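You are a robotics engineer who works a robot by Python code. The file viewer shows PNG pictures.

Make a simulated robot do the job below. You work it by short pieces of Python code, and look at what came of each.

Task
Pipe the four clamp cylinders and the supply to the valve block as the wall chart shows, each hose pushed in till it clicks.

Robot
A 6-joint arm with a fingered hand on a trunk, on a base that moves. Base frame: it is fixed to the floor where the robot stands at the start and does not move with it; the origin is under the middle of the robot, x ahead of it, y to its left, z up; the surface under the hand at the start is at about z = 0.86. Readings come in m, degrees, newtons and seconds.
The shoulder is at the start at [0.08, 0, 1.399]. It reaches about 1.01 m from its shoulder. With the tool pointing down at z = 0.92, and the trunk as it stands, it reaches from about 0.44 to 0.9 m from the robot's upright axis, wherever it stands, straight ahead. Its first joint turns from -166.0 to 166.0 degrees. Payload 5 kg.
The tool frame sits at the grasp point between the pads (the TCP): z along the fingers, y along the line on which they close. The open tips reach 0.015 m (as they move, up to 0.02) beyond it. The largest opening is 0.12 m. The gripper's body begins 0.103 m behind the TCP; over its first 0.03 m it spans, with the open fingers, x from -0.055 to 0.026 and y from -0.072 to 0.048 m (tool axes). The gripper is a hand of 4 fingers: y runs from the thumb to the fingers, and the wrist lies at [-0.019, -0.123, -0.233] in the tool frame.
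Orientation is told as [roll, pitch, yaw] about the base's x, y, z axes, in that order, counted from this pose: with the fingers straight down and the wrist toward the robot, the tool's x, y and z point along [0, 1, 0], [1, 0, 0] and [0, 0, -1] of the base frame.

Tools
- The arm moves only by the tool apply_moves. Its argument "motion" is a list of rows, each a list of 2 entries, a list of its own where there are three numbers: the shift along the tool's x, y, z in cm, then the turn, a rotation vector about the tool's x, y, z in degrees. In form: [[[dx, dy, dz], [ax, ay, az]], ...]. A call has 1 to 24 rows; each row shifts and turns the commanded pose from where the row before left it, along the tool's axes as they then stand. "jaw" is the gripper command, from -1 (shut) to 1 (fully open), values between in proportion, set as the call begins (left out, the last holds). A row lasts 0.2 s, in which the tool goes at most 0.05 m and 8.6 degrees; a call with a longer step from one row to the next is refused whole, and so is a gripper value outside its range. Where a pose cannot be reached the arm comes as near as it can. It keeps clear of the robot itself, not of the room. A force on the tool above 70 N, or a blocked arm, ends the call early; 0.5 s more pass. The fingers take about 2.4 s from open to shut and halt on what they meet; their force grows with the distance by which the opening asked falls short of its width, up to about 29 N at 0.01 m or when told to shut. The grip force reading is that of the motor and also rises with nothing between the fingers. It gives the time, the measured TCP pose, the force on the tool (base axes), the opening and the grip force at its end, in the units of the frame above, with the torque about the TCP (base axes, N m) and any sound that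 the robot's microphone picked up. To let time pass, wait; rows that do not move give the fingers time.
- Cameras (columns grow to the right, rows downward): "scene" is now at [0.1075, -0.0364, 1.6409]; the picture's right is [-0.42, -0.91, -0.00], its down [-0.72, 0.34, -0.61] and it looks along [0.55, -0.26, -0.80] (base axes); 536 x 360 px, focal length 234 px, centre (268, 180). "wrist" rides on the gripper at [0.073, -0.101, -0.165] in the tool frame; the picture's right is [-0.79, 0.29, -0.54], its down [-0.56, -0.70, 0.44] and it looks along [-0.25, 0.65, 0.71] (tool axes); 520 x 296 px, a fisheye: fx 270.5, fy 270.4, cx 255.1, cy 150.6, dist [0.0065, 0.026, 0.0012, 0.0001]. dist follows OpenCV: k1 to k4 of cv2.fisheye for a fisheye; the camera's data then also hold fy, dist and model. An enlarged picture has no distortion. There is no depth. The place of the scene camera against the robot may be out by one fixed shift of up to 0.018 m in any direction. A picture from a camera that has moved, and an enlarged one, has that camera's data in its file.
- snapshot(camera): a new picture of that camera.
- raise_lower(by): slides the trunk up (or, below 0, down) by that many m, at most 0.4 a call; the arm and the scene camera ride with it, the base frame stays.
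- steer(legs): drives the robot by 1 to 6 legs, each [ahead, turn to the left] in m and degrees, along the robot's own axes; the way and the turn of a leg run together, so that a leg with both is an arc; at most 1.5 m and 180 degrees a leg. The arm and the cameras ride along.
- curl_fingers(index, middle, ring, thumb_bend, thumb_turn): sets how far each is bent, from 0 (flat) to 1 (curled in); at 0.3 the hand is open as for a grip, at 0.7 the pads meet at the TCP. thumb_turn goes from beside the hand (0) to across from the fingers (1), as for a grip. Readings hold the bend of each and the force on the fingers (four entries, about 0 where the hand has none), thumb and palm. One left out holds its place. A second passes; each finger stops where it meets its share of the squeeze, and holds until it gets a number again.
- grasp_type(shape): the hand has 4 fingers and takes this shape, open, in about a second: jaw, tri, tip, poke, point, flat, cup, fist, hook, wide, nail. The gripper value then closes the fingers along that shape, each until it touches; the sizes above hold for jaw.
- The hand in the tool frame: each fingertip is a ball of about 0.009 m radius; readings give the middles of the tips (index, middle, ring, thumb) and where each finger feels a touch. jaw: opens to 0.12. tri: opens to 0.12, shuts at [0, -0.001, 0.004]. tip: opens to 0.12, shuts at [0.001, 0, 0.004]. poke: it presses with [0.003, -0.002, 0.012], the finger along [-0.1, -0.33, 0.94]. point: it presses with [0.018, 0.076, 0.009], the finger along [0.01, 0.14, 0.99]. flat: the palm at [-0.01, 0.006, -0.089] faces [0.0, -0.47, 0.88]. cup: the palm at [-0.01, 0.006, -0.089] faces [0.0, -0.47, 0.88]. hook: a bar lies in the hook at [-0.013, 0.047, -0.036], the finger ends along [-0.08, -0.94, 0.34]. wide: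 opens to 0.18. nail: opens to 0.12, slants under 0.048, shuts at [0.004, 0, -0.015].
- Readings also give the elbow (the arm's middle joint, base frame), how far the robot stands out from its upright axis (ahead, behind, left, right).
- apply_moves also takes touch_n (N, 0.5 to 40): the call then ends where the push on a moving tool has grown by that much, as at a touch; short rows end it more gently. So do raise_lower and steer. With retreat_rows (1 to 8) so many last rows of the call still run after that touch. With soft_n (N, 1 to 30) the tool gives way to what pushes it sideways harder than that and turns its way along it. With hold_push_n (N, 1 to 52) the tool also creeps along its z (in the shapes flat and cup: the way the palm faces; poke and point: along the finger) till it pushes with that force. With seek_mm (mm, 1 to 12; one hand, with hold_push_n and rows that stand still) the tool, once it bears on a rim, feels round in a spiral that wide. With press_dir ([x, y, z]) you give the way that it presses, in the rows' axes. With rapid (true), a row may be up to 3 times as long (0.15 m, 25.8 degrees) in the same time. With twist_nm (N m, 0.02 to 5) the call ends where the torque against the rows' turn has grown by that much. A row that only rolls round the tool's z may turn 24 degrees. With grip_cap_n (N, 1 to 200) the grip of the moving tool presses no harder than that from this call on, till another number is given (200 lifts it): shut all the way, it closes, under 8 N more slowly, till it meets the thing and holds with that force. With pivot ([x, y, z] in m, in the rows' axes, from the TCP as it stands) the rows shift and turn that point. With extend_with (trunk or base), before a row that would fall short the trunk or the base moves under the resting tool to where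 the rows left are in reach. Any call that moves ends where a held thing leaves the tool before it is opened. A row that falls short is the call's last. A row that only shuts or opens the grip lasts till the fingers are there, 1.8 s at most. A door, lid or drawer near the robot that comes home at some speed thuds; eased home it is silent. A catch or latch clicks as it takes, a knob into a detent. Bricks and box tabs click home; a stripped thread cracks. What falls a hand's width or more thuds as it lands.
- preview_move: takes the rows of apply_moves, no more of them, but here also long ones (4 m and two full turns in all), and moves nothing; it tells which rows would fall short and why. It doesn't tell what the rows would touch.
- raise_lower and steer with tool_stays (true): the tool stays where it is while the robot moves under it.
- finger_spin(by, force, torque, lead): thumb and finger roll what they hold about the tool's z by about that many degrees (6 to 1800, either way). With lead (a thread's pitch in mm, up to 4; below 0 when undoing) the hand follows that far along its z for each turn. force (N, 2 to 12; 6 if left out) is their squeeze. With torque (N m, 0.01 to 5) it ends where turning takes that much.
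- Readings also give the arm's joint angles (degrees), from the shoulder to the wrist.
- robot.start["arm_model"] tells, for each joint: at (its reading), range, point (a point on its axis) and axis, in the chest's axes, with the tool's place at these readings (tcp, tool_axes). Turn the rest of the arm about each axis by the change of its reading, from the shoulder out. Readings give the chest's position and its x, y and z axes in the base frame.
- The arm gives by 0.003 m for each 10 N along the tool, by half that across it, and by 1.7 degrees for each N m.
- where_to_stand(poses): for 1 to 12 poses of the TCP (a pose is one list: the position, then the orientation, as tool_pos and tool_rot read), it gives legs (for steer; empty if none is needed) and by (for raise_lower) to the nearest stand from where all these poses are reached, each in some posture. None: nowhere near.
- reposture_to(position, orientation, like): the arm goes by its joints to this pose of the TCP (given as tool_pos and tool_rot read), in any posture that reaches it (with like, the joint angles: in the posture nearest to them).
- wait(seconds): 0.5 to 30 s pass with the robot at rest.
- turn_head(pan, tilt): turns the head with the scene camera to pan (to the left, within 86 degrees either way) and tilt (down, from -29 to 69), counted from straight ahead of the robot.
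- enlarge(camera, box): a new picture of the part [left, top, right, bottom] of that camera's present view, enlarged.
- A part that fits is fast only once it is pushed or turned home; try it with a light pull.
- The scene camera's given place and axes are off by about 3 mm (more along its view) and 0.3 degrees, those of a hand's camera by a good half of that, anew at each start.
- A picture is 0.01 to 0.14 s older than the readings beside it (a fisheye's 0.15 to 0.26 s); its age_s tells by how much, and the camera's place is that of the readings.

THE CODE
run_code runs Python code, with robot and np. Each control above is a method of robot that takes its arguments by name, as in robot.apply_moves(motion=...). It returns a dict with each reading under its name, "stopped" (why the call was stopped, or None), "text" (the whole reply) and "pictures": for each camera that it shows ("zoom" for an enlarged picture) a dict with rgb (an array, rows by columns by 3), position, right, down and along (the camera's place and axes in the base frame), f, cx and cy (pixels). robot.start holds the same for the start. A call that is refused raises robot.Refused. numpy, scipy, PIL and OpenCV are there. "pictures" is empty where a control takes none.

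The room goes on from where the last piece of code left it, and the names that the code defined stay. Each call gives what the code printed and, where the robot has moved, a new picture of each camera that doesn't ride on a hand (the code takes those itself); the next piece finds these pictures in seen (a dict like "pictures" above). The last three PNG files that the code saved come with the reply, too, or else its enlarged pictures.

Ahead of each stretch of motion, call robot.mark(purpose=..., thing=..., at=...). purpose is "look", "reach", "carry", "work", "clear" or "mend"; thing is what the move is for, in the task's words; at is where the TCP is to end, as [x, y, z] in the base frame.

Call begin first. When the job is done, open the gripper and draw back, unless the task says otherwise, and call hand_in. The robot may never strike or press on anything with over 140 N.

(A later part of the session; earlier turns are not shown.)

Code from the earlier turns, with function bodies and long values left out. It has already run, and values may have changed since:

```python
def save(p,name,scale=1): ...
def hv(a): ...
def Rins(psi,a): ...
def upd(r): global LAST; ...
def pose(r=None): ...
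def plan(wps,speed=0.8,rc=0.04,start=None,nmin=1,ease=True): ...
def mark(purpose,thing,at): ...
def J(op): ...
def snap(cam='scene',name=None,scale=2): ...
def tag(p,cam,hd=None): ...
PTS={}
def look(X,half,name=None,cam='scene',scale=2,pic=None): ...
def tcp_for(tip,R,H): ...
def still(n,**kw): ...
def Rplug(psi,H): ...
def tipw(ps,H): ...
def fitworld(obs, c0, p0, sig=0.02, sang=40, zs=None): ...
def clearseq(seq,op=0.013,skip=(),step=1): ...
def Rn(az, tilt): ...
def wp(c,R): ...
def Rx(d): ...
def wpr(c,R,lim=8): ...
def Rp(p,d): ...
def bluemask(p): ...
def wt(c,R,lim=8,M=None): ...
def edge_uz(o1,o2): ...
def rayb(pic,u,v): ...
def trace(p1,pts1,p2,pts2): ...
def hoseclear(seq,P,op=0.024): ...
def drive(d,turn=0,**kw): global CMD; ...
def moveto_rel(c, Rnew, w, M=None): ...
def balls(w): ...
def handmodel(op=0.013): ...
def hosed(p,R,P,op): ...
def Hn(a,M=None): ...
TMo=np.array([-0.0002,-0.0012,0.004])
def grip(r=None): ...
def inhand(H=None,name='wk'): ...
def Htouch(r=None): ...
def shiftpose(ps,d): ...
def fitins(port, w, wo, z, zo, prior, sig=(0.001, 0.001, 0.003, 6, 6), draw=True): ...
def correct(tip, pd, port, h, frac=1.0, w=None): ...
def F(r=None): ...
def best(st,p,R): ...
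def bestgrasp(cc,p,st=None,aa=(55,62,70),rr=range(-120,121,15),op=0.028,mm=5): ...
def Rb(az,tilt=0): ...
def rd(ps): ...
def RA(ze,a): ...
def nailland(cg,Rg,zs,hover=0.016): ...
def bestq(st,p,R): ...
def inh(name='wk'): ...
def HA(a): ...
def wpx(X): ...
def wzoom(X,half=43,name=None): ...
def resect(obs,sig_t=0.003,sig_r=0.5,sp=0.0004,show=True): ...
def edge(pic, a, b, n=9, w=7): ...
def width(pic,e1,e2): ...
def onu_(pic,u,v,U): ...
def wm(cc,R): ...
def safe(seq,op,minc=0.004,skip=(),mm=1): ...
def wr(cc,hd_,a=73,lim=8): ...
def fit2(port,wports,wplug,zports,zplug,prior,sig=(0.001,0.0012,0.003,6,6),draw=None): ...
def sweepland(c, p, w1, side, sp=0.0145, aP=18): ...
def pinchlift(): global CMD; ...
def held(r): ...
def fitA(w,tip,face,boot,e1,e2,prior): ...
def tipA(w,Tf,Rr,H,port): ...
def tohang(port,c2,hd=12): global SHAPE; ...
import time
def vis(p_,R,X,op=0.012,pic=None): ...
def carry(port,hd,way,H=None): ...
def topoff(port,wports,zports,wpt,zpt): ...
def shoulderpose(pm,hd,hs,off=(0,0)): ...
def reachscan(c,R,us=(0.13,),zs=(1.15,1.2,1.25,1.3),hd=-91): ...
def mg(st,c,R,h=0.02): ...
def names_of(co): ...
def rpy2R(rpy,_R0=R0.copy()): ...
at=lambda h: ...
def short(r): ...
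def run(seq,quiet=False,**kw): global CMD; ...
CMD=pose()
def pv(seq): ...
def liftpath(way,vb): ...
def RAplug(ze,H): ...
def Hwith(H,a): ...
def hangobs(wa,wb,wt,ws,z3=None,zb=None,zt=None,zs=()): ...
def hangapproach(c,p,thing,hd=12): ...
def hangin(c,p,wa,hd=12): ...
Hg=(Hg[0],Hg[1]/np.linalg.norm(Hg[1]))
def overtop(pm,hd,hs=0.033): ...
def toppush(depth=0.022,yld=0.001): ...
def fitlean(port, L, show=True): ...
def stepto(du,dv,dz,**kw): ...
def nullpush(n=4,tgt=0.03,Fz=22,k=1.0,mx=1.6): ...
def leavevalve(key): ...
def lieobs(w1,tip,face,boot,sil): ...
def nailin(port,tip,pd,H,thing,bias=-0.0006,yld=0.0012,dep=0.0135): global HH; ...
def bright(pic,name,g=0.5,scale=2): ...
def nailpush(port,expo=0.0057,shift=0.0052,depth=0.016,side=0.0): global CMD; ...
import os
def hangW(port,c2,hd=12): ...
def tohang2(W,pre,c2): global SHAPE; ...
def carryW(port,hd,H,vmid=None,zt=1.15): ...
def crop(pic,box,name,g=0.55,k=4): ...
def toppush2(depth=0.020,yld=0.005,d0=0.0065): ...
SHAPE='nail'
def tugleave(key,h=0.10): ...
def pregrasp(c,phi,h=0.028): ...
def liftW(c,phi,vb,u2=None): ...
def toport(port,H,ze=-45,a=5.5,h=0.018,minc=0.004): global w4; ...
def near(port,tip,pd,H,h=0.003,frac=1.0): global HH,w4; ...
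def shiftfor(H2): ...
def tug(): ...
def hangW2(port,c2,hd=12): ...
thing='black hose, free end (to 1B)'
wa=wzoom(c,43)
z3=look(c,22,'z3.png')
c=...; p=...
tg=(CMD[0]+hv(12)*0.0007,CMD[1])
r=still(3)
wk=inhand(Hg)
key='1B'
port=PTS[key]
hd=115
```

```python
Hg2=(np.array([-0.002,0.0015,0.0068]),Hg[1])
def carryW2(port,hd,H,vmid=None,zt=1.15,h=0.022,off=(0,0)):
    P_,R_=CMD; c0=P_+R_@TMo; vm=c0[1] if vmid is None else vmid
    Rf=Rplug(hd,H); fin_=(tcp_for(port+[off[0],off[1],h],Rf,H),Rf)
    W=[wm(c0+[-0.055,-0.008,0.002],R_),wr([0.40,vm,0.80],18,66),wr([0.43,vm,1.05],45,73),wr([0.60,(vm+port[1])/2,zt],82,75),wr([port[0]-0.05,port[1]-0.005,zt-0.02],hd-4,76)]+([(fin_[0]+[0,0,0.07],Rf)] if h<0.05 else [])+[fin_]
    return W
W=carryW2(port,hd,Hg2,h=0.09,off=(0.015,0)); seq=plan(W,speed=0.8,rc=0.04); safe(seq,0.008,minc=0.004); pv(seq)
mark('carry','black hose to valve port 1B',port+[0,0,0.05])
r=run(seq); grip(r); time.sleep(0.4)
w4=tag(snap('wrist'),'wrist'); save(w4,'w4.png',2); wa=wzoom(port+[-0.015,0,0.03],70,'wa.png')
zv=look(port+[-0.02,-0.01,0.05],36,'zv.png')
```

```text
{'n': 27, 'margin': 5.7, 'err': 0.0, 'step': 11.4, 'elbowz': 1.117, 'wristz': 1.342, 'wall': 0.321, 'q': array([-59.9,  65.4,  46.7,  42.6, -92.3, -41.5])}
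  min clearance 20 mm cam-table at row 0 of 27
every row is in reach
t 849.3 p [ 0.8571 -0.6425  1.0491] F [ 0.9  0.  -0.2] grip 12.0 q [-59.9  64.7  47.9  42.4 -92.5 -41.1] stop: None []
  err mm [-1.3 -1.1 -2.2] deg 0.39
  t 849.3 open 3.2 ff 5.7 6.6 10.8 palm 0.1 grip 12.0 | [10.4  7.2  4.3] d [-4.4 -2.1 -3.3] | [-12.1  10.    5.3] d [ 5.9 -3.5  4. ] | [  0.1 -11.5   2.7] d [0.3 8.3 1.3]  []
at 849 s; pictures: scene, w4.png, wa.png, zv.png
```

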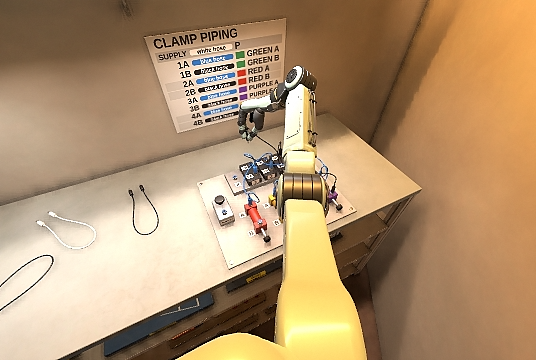

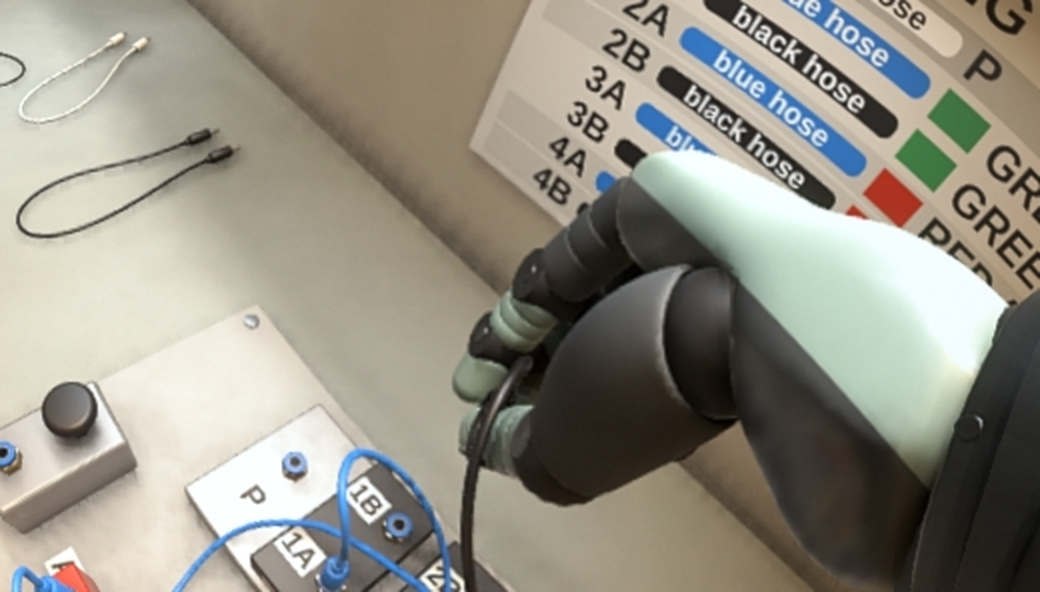

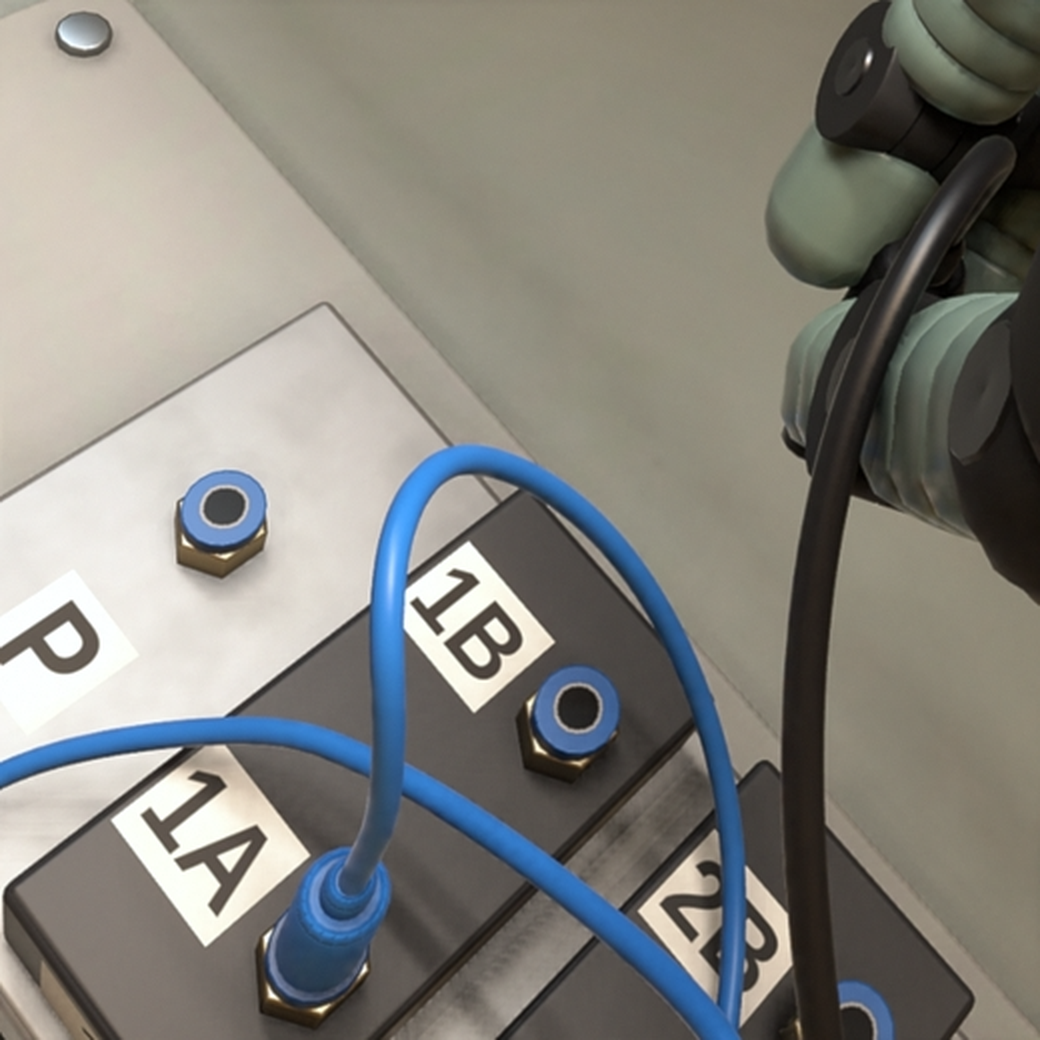

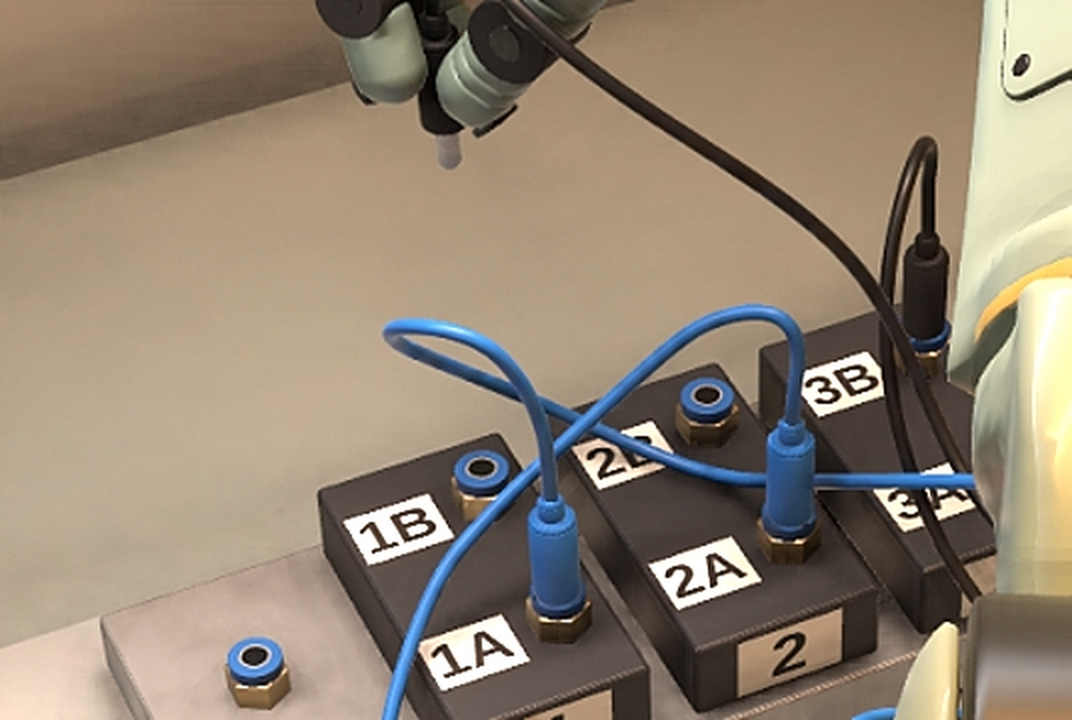

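```python
def dens(P,n=30):
    P=np.array(P,float); return np.concatenate([np.linspace(P[i],P[i+1],n,endpoint=False) for i in range(len(P)-1)])
def curve3(p1_,L1,p2_,L2):
    R2=[rayb(p2_,*q) for q in dens(L2,12)]; out=[]
    for q in L1:
        o,d=rayb(p1_,*q); e=[]
        for o2,d2 in R2:
            n=np.cross(d,d2); e.append((o2-o)@n/np.linalg.norm(n))
        e=np.array(e); ks=np.where(e[:-1]*e[1:]<=0)[0]; sol=[]
        for k in ks:
            o2,d2=R2[k]; t=np.linalg.lstsq(np.column_stack([d,-d2]),o2-o,rcond=None)[0]; sol.append(np.round((o+d*t[0]-port)*1000))
        print(q,sol)
curve3(wa,[(380,820),(388,740),(386,640),(395,550),(415,490),(465,460),(520,475),(580,515),(630,570),(675,640),(705,710),(725,790),(734,880),(730,1000)],zv,[(548,500),(545,440),(530,400),(500,360),(460,335),(420,327),(393,332),(405,350),(450,370),(500,388),(560,412),(620,440),(680,465),(740,478),(850,481)])
```

```text
(380, 820) [array([-51.,   3.,  55.]), array([-54.,   1.,  66.])]
(388, 740) [array([-49.,   7.,  71.]), array([-48.,   7.,  69.])]
(386, 640) [array([-46.,  14.,  84.]), array([-42.,  16.,  73.])]
(395, 550) [array([-40.,  21.,  88.]), array([-36.,  24.,  76.])]
(415, 490) [array([-33.,  26.,  86.]), array([-29.,  28.,  76.])]
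(465, 460) [array([-22.,  28.,  76.]), array([-21.,  28.,  75.])]
(520, 475) [array([-15.,  23.,  70.]), array([-12.,  24.,  65.])]
(580, 515) [array([-9., 15., 62.]), array([-3., 17., 50.])]
(630, 570) [array([-5.,  6., 53.]), array([ 3.,  8., 37.])]
(675, 640) [array([ 0., -5., 38.]), array([ 7., -4., 25.])]
(705, 710) [array([  5., -14.,  19.]), array([  7., -14.,  16.])]
(725, 790) [array([ 17., -25., -22.]), array([  4., -25.,   7.])]
(734, 880) [array([ -1., -36.,  -0.])]
(730, 1000) [array([-12., -47.,  -5.])]
at 849 s; pictures: none, as the robot has not moved
```

```python
Rf=CMD[1]; e_=pose()[0]-CMD[0]
W=[(tcp_for(port+[-0.007,-0.001,0.055],Rf,Hg2),Rf),(tcp_for(port+[-0.006,-0.001,0.022],Rf,Hg2),Rf),(tcp_for(port+[-0.002,0,0.014],Rf,Hg2),Rf)]
seq=plan(W,speed=0.3,rc=0.01); safe(seq,0.008,minc=0.004)
r=run(seq+[seq[-1]]); grip(r); time.sleep(0.4)
w4=tag(snap('wrist'),'wrist'); save(w4,'w4.png',2); wa=wzoom(port+[0,0,0.012],70,'wa.png'); z3=look(port+[0,0,0.015],24,'z3.png')
```

```text
{'n': 8, 'margin': 21.5, 'err': 0.0, 'step': 2.0, 'elbowz': 1.114, 'wristz': 1.251, 'wall': 0.359, 'q': array([-59.2,  57.8,  49.8,  42.8, -89.5, -45. ])}
  min clearance 20 mm ttip-1Aplug at row 6 of 8
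t 851.3 p [ 0.8405 -0.6426  0.9746] F [-0.9 -0.5 -0.8] grip 12.0 q [-59.2  57.7  50.1  42.6 -89.4 -44.7] stop: None []
  err mm [-1.  -1.2 -0.7] deg 0.24
  t 851.3 open 3.2 ff 5.8 6.6 10.9 palm 0.1 grip 12.0 | [10.4  7.2  4.3] d [-4.1 -2.4 -3.8] | [-12.1  10.    5.3] d [ 5.5 -3.7  3.9] | [  0.1 -11.5   2.7] d [-0.2  7.8  1.3]  []
at 851 s; pictures: scene, w4.png, wa.png, z3.png
```

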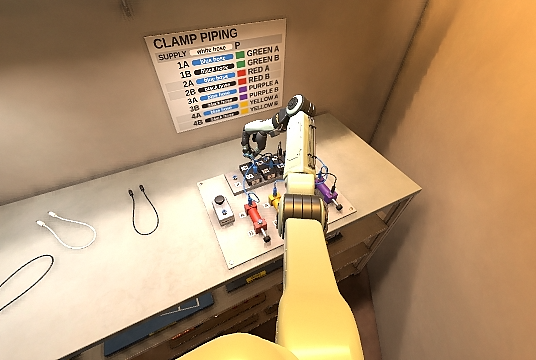

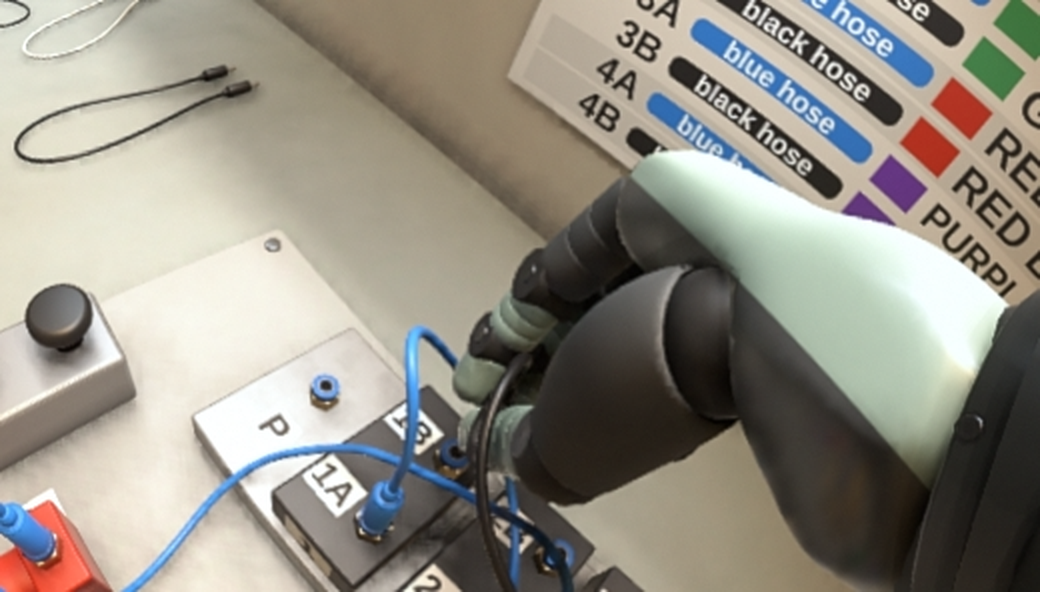

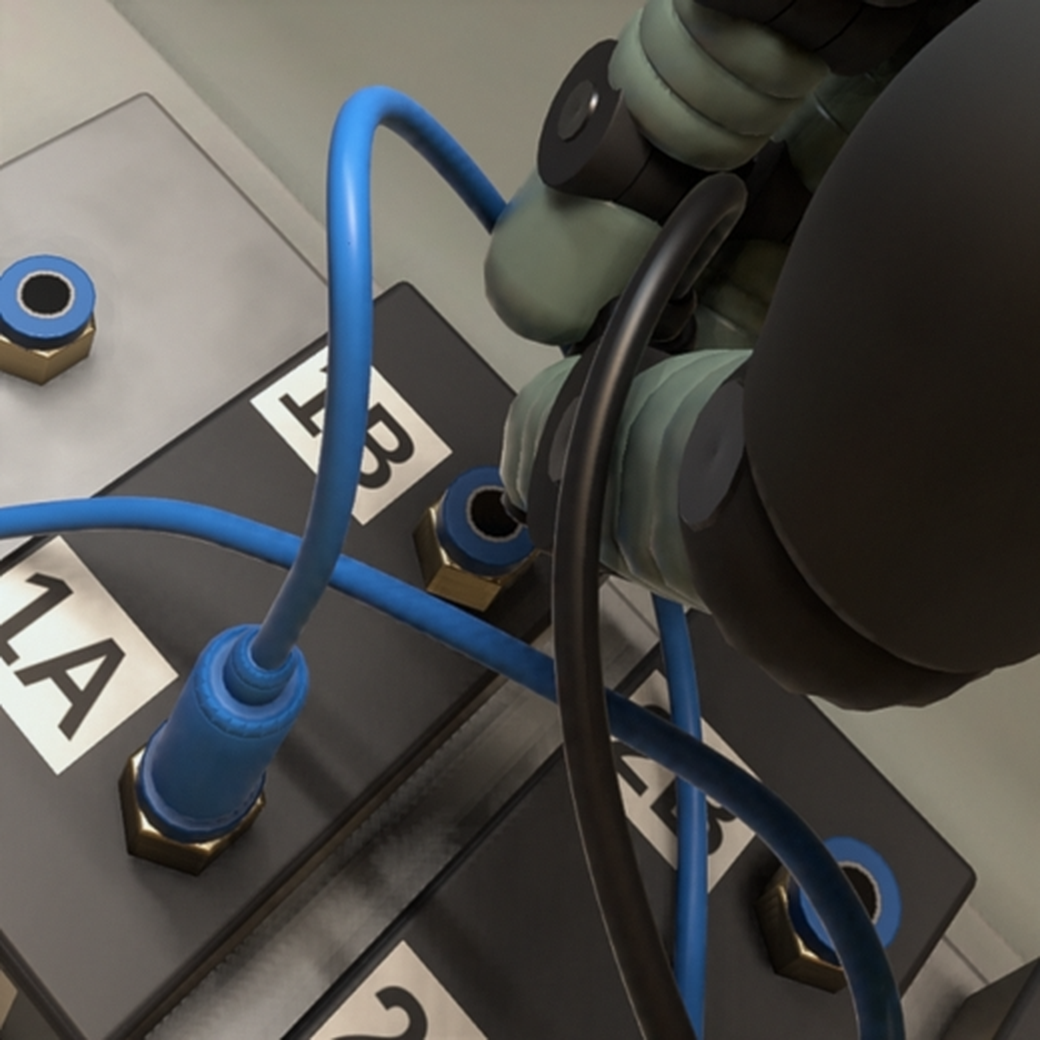

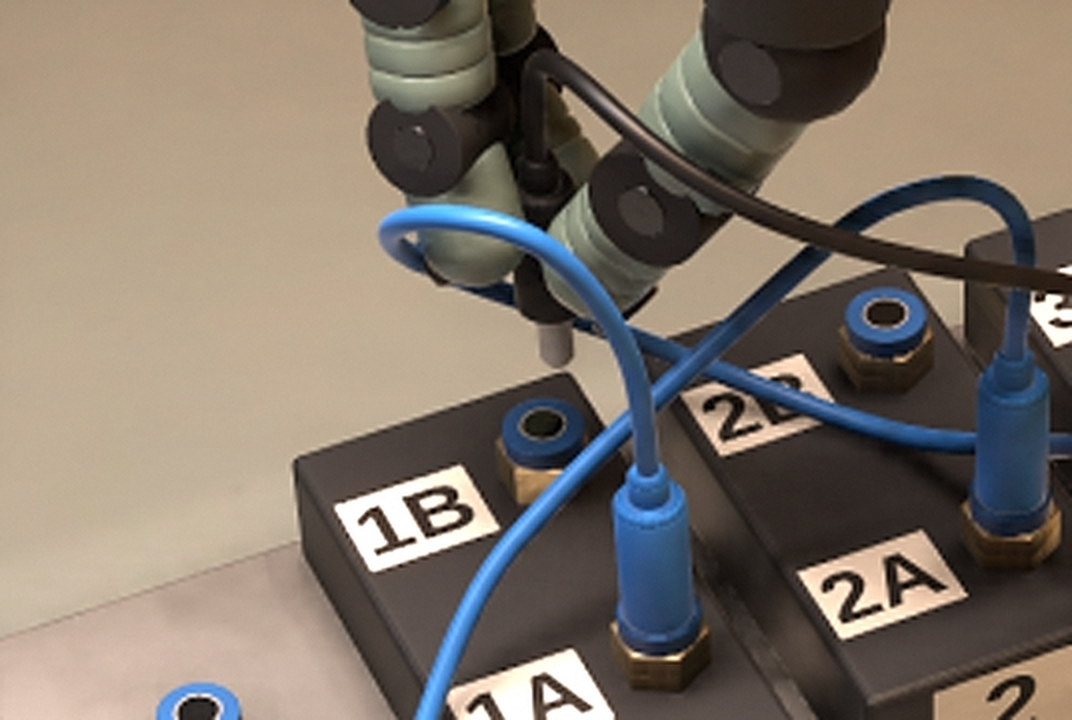

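```python
wk2=inhand(name='wk2'); crop(wk2,(380,250,620,470),'ca.png',g=0.45); crop(z3,(470,120,640,470),'cz.png',k=3); crop(wa,(420,450,560,590),'cb.png')
```

```text
at 851 s; pictures: ca.png, cz.png, cb.png
```

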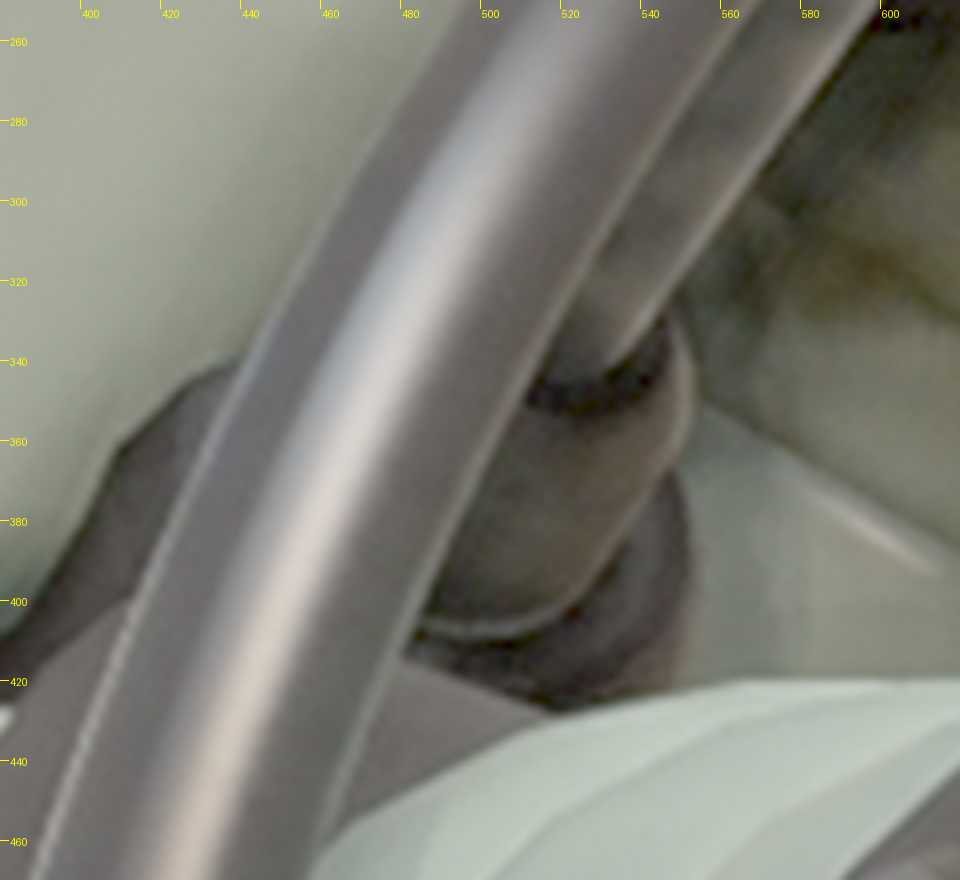

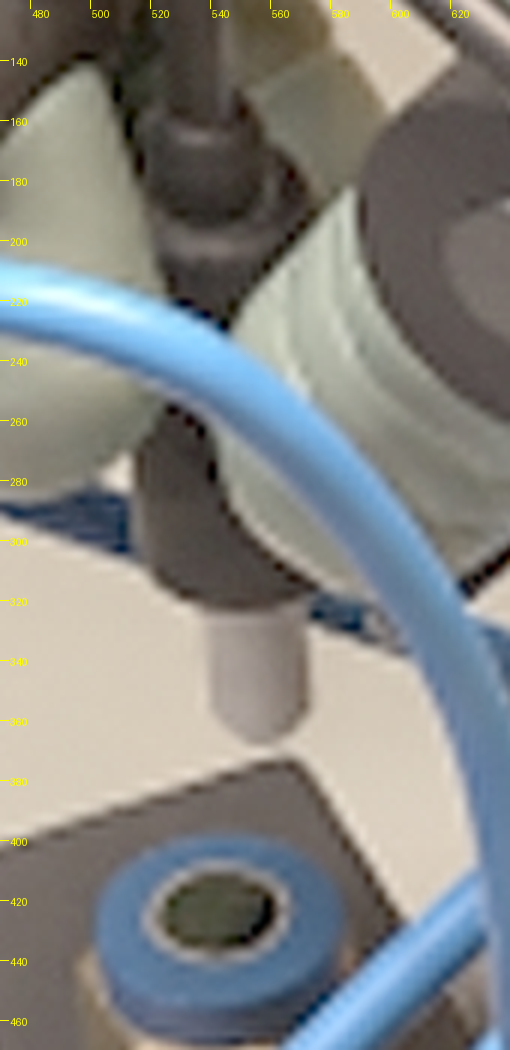

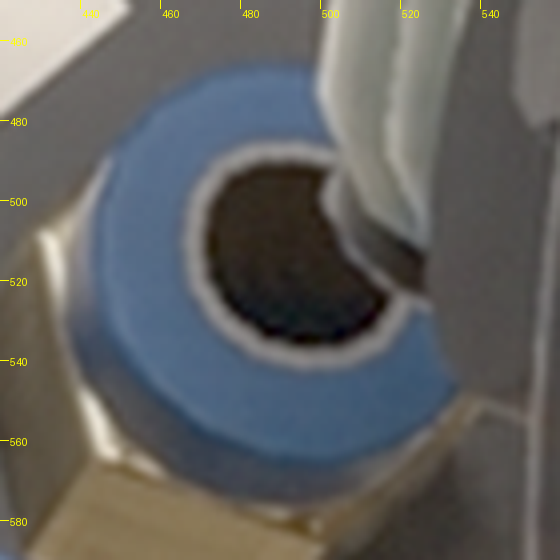

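```python
wports=[(wa,'1B',495,513.5),(wa,'P',45,294),(wa,'2B',848,895)]
zports=[(z3,'1B',542.5,424),(z3,'2B',885,314),(z3,'P',198,709)]
wpl=[(wk2,'pt',521,329,0.0),(wk2,'pt',494,364,0.0055)]; zpl=[(z3,'pt',538,154,0.0),(z3,'pt',556.5,355,0.0465),(z3,'sil',514,280,0.0061)]
H,tip,pd=fit2(port,wports,wpl,zports,zpl,Hg,draw=z3)
H_,tip_,pd_=fit2(port,wports,wpl,zports,zpl,Hg,sig=(0.003,0.003,0.006,6,6))
```

```text
cam shift mm [ 0.6 -0.9  2. ] sd [1.7 1.7 1.3] rot deg [-0.21 -0.21  0.03] res [0.2 0.  0.2]
cam shift mm [-0.3 -0.  -0. ] sd [1.6 1.5 1.6] rot deg [-0.02  0.02  0.01] res [0.1 0.1 0. ]
C [-0.0014  0.0021  0.0064] a 75.4 yaw -6.9 maxres 1.4 tip-port [-0.8 -3.2 15.6] sd [0.9 0.5 0.8] dir [ 0.008  -0.0143 -0.9999]
cam shift mm [ 0.6 -0.9  2. ] sd [1.7 1.7 1.3] rot deg [-0.21 -0.21  0.03] res [0.2 0.  0.2]
cam shift mm [-0.3 -0.  -0. ] sd [1.6 1.5 1.6] rot deg [-0.02  0.02  0.01] res [0.1 0.1 0. ]
C [-0.0019  0.0026  0.007 ] a 74.9 yaw -6.9 maxres 0.7 tip-port [-0.  -3.6 15. ] sd [1.1 0.6 0.9] dir [ 0.0111 -0.0211 -0.9997]
at 851 s; pictures: zko.png
```

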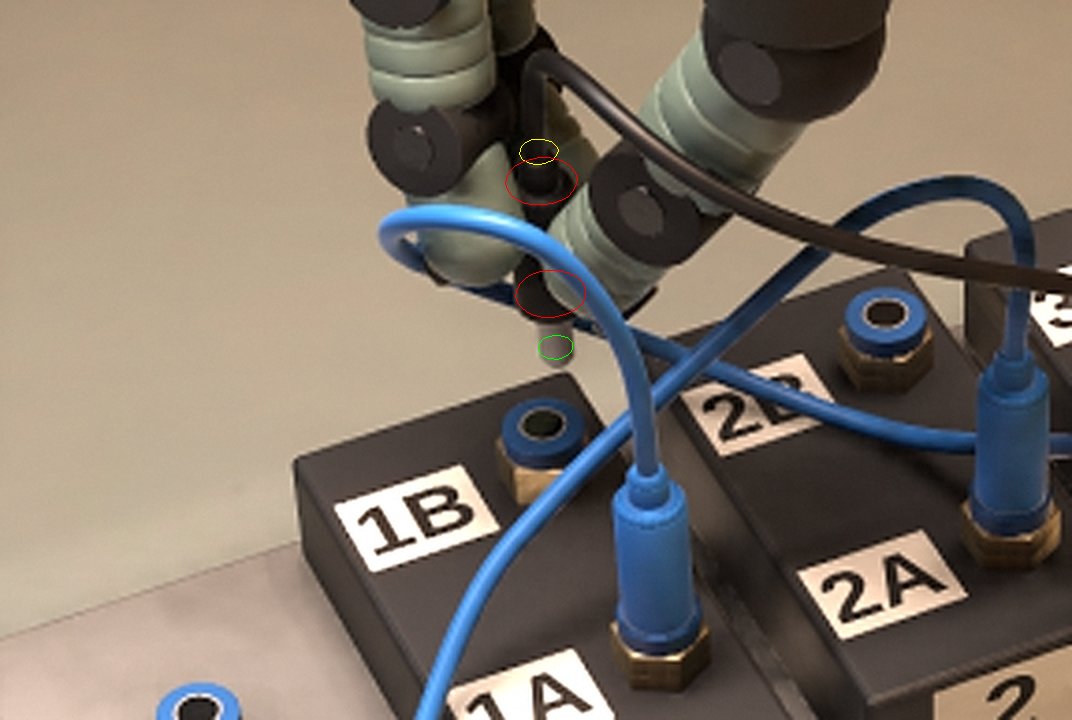

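```python
r=near(port,tip+[-0.0006,0.0002,0.0003],pd,H,h=0.004,frac=0.6)
wa=wzoom(port+[0,0,0.012],70,'wa.png'); z3=look(port+[0,0,0.015],24,'z3.png'); wk2=inhand(name='wk2'); os.remove('wk2.png'); crop(z3,(470,170,640,470),'cz.png',k=3)
```

```text
{'n': 2, 'margin': 26.2, 'err': 0.0, 'step': 1.2, 'elbowz': 1.114, 'wristz': 1.174, 'wall': 0.369, 'q': array([-59.4,  57.7,  47.9,  43. , -88.2, -45.9])}
  min clearance 19 mm ttip-1Aplug at row 1 of 2
t 852.1 p [ 0.8424 -0.6392  0.963 ] F [-0.   0.3 -0.1] grip 11.5 q [-59.4  57.5  48.1  43.  -88.  -45.7] stop: None []
  err mm [-0.6 -0.6 -0.4] deg 0.18
  t 852.1 open 3.2 ff 5.7 6.7 10.9 palm 0.1 grip 11.5 | [10.4  7.2  4.3] d [-3.6 -2.8 -3.5] | [-12.1  10.    5.3] d [ 6.6 -4.   4. ] | [  0.1 -11.5   2.7] d [0.  8.4 1.6]  []
at 852 s; pictures: scene, wa.png, z3.png, cz.png
```

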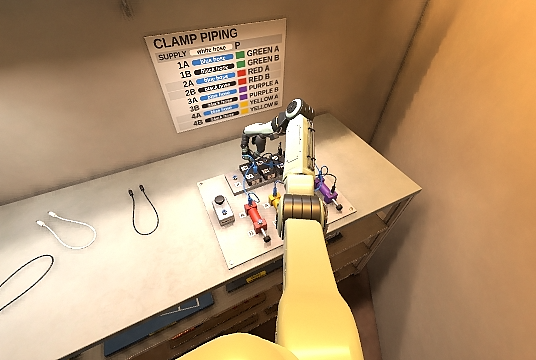

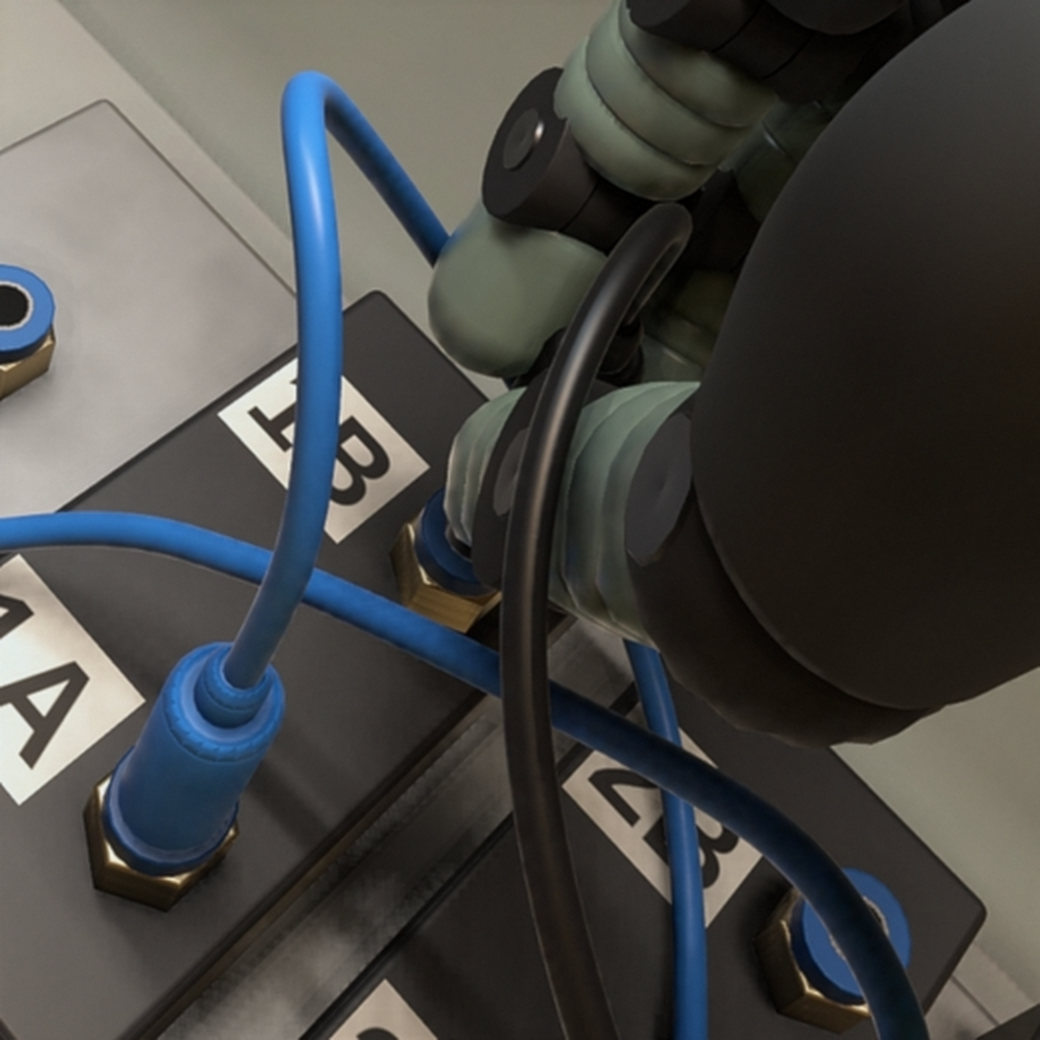

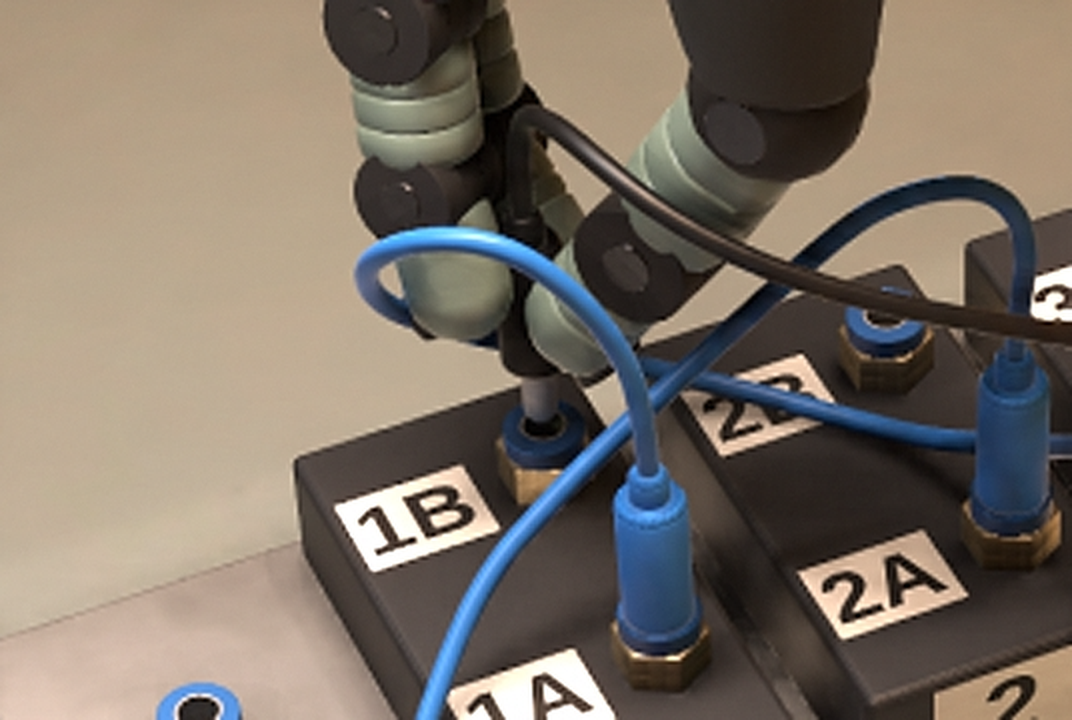

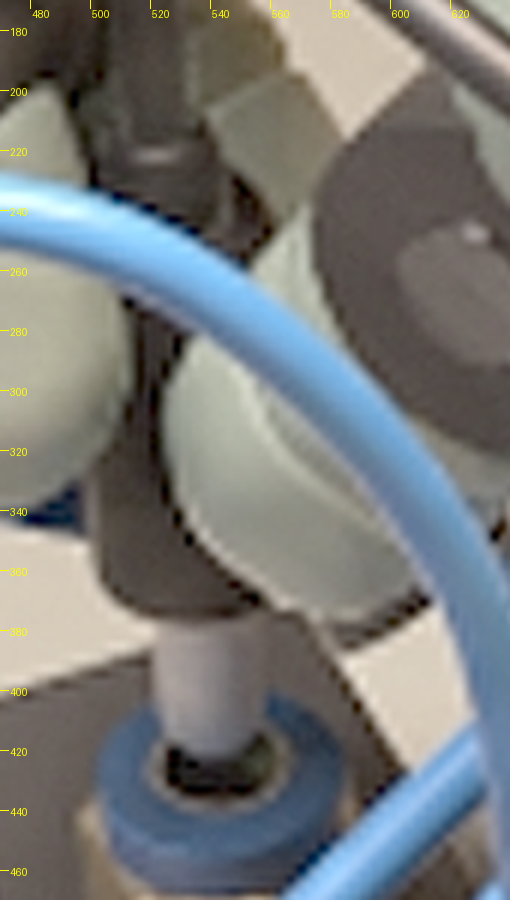

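```python
za=pose()[0][2]; p0_=CMD[0].copy()+[0,-0.0003,0]
mark('work','black hose into valve port 1B',p0_+[0,0,-0.0125])
r=run([(p0_+[0,0,-0.0125*t],CMD[1]) for t in np.linspace(0,1,7)[1:]],touch_n=8); grip(r); print(F(r),za-pose()[0][2]); time.sleep(0.4)
w4=tag(snap('wrist'),'wrist'); wa=wzoom(port+[0,0,0.012],80,'wa.png'); z3=look(port+[0,0,0.015],24,'z3.png'); crop(z3,(470,200,640,480),'cz.png',k=3)
```

```text
t 853.7 p [ 0.844  -0.6399  0.9537] F [ 0.6 -0.8  3.6] grip 11.3 q [-59.4  57.2  47.   43.1 -86.9 -46.7] stop: None []
  err mm [ 1.  -0.9  2.8] deg 0.28
  t 853.7 open 3.8 ff 4.8 8.0 10.5 palm 0.1 grip 11.3 | [10.3  6.2  4.1] d [-4.1 -1.1 -2.8] | [-12.1  10.    5.3] d [ 5.4 -3.7  4.3] | [ -0.6 -10.    1.6] d [0.1 8.  2.9]  []
[ 0.6 -0.8  3.6] 0.009299999999999975
at 854 s; pictures: scene, wa.png, z3.png, cz.png
```

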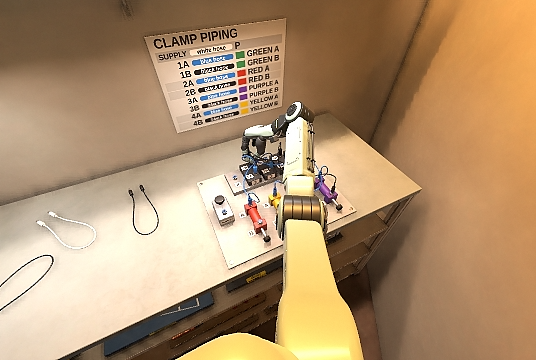

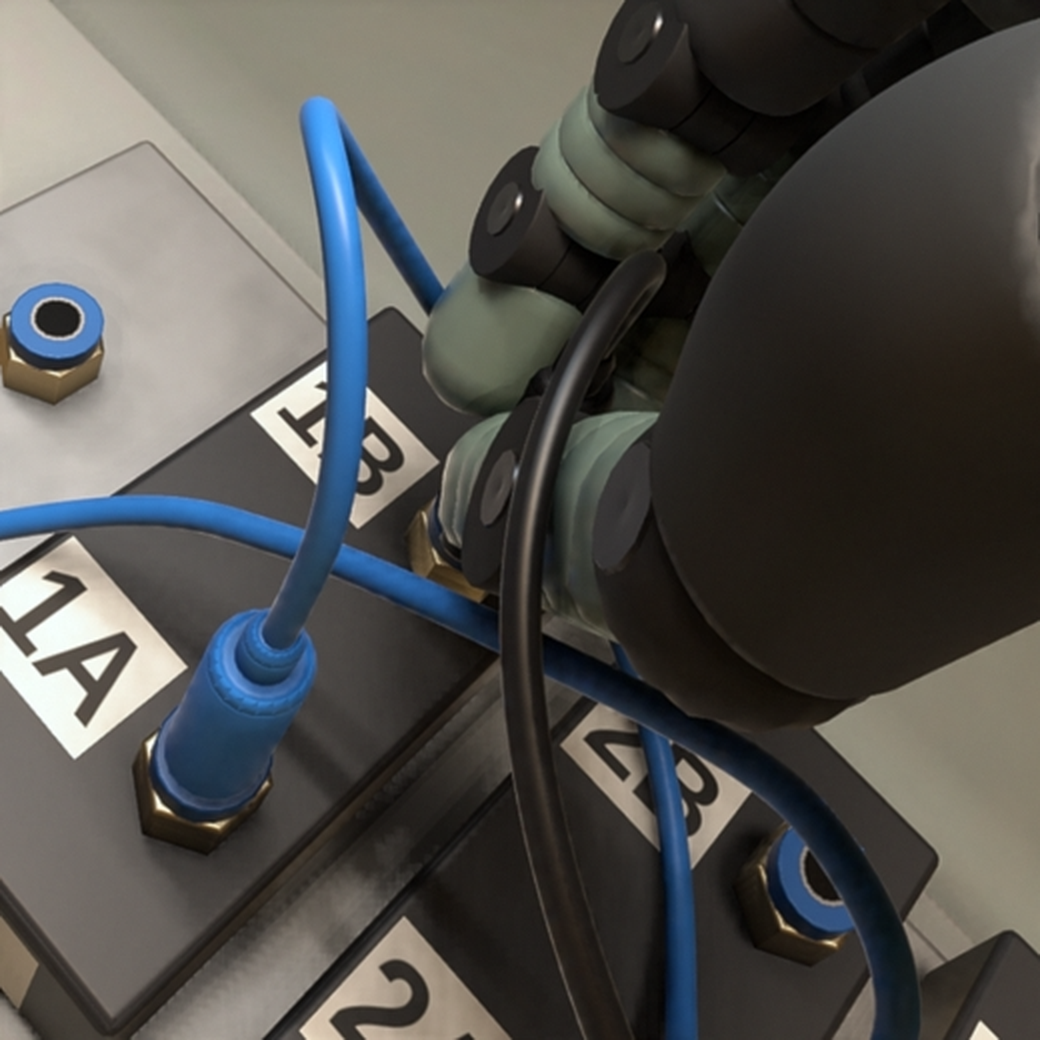

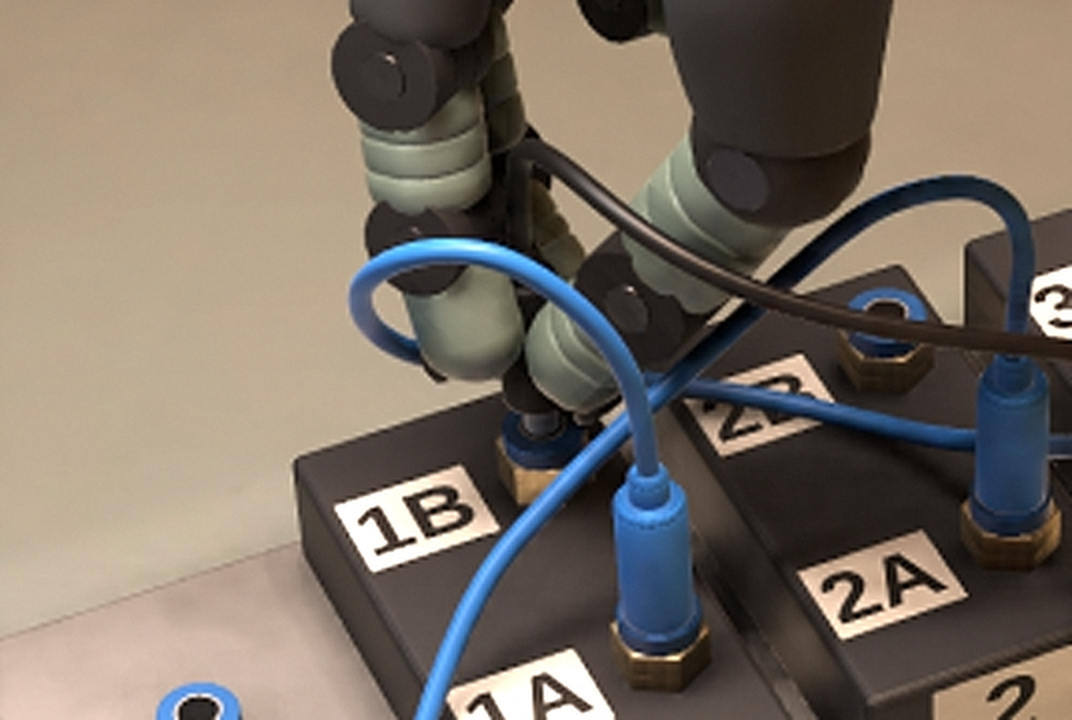

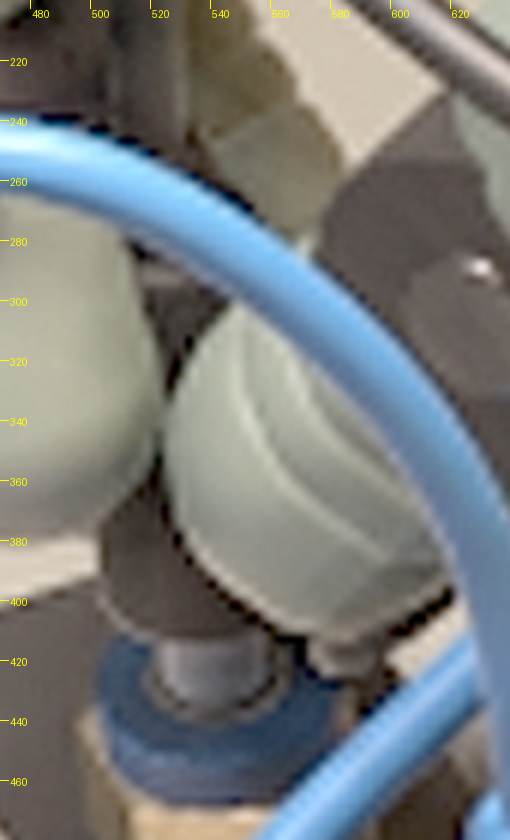

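```python
za=pose()[0][2]; tg=(CMD[0]+[0.0006,-0.0008,-0.0008],CMD[1]); r=run([tg]*2,quiet=True); grip(r); print(F(r),za-pose()[0][2])
Tw,Rw=resect(wports,show=False); P_,R_=pose(); pm=port-(Tw(port)-port); print(pm,P_+R_@H[0]); pm[:2]=(pm[:2]+(P_+R_@H[0])[:2])/2
def release_up(pm,hd,key):
    global SHAPE
    R=Rins(hd,88); pa=pose()[0]; p1=np.array([CMD[0][0],CMD[0][1],pa[2]+0.0005])
    mark('reach','top of the hose end in '+key,pm+[0,0,0.032])
    r=run([(p1,CMD[1])]*3,jaw=J(0.024),quiet=True); grip(r)
    up=(pm+[0,0,0.105]-R@np.array([0.002,0,0]),R)
    seq=plan([(p1+[0,0,0.03],CMD[1]),up],speed=0.5,rc=0.015); safe(seq,0.024,minc=0.004); r=run(seq,quiet=True)
    upd(robot.grasp_type(shape='nail')); SHAPE='nail'; return R
R=release_up(pm,hd,'1B'); time.sleep(0.3)
w4=tag(snap('wrist'),'wrist'); wa=wzoom(port+[0,0,0.03],60,'wa.png'); z3=look(port+[0,0,0.03],26,'z3.png')
```

```text
t 854.2 open 3.8 ff 4.5 7.5 10.2 palm 0.1 grip 12.1 | [11.2  5.   3.5] d [-4.5 -1.  -1.1] | [-12.1  10.    5.3] d [ 6.2 -3.7  3.1] | [ 0.6 -9.1  1.8] d [-0.9  6.6  2. ]  []
[-1.5  0.1  2.2] 0.0010000000000000009
[ 0.8444 -0.639   0.9237] [ 0.8458 -0.6402  0.9465]
  t 855.1 open 23.5 ff 0.1 0.0 0.0 palm 0.0 grip 0.1 | [10.2 20.7  4.5] | [-12.3  22.4   5.1] | [  0.1 -22.6   3.7]  []
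{'n': 7, 'margin': 19.4, 'err': 0.0, 'step': 3.9, 'elbowz': 1.115, 'wristz': 1.261, 'wall': 0.364, 'q': array([-63.5,  59. ,  61.4,  29.3, -95.6, -41.2])}
  min clearance 14 mm ttip-1Aplug at row 0 of 7
at 859 s; pictures: scene, wa.png, z3.png
```

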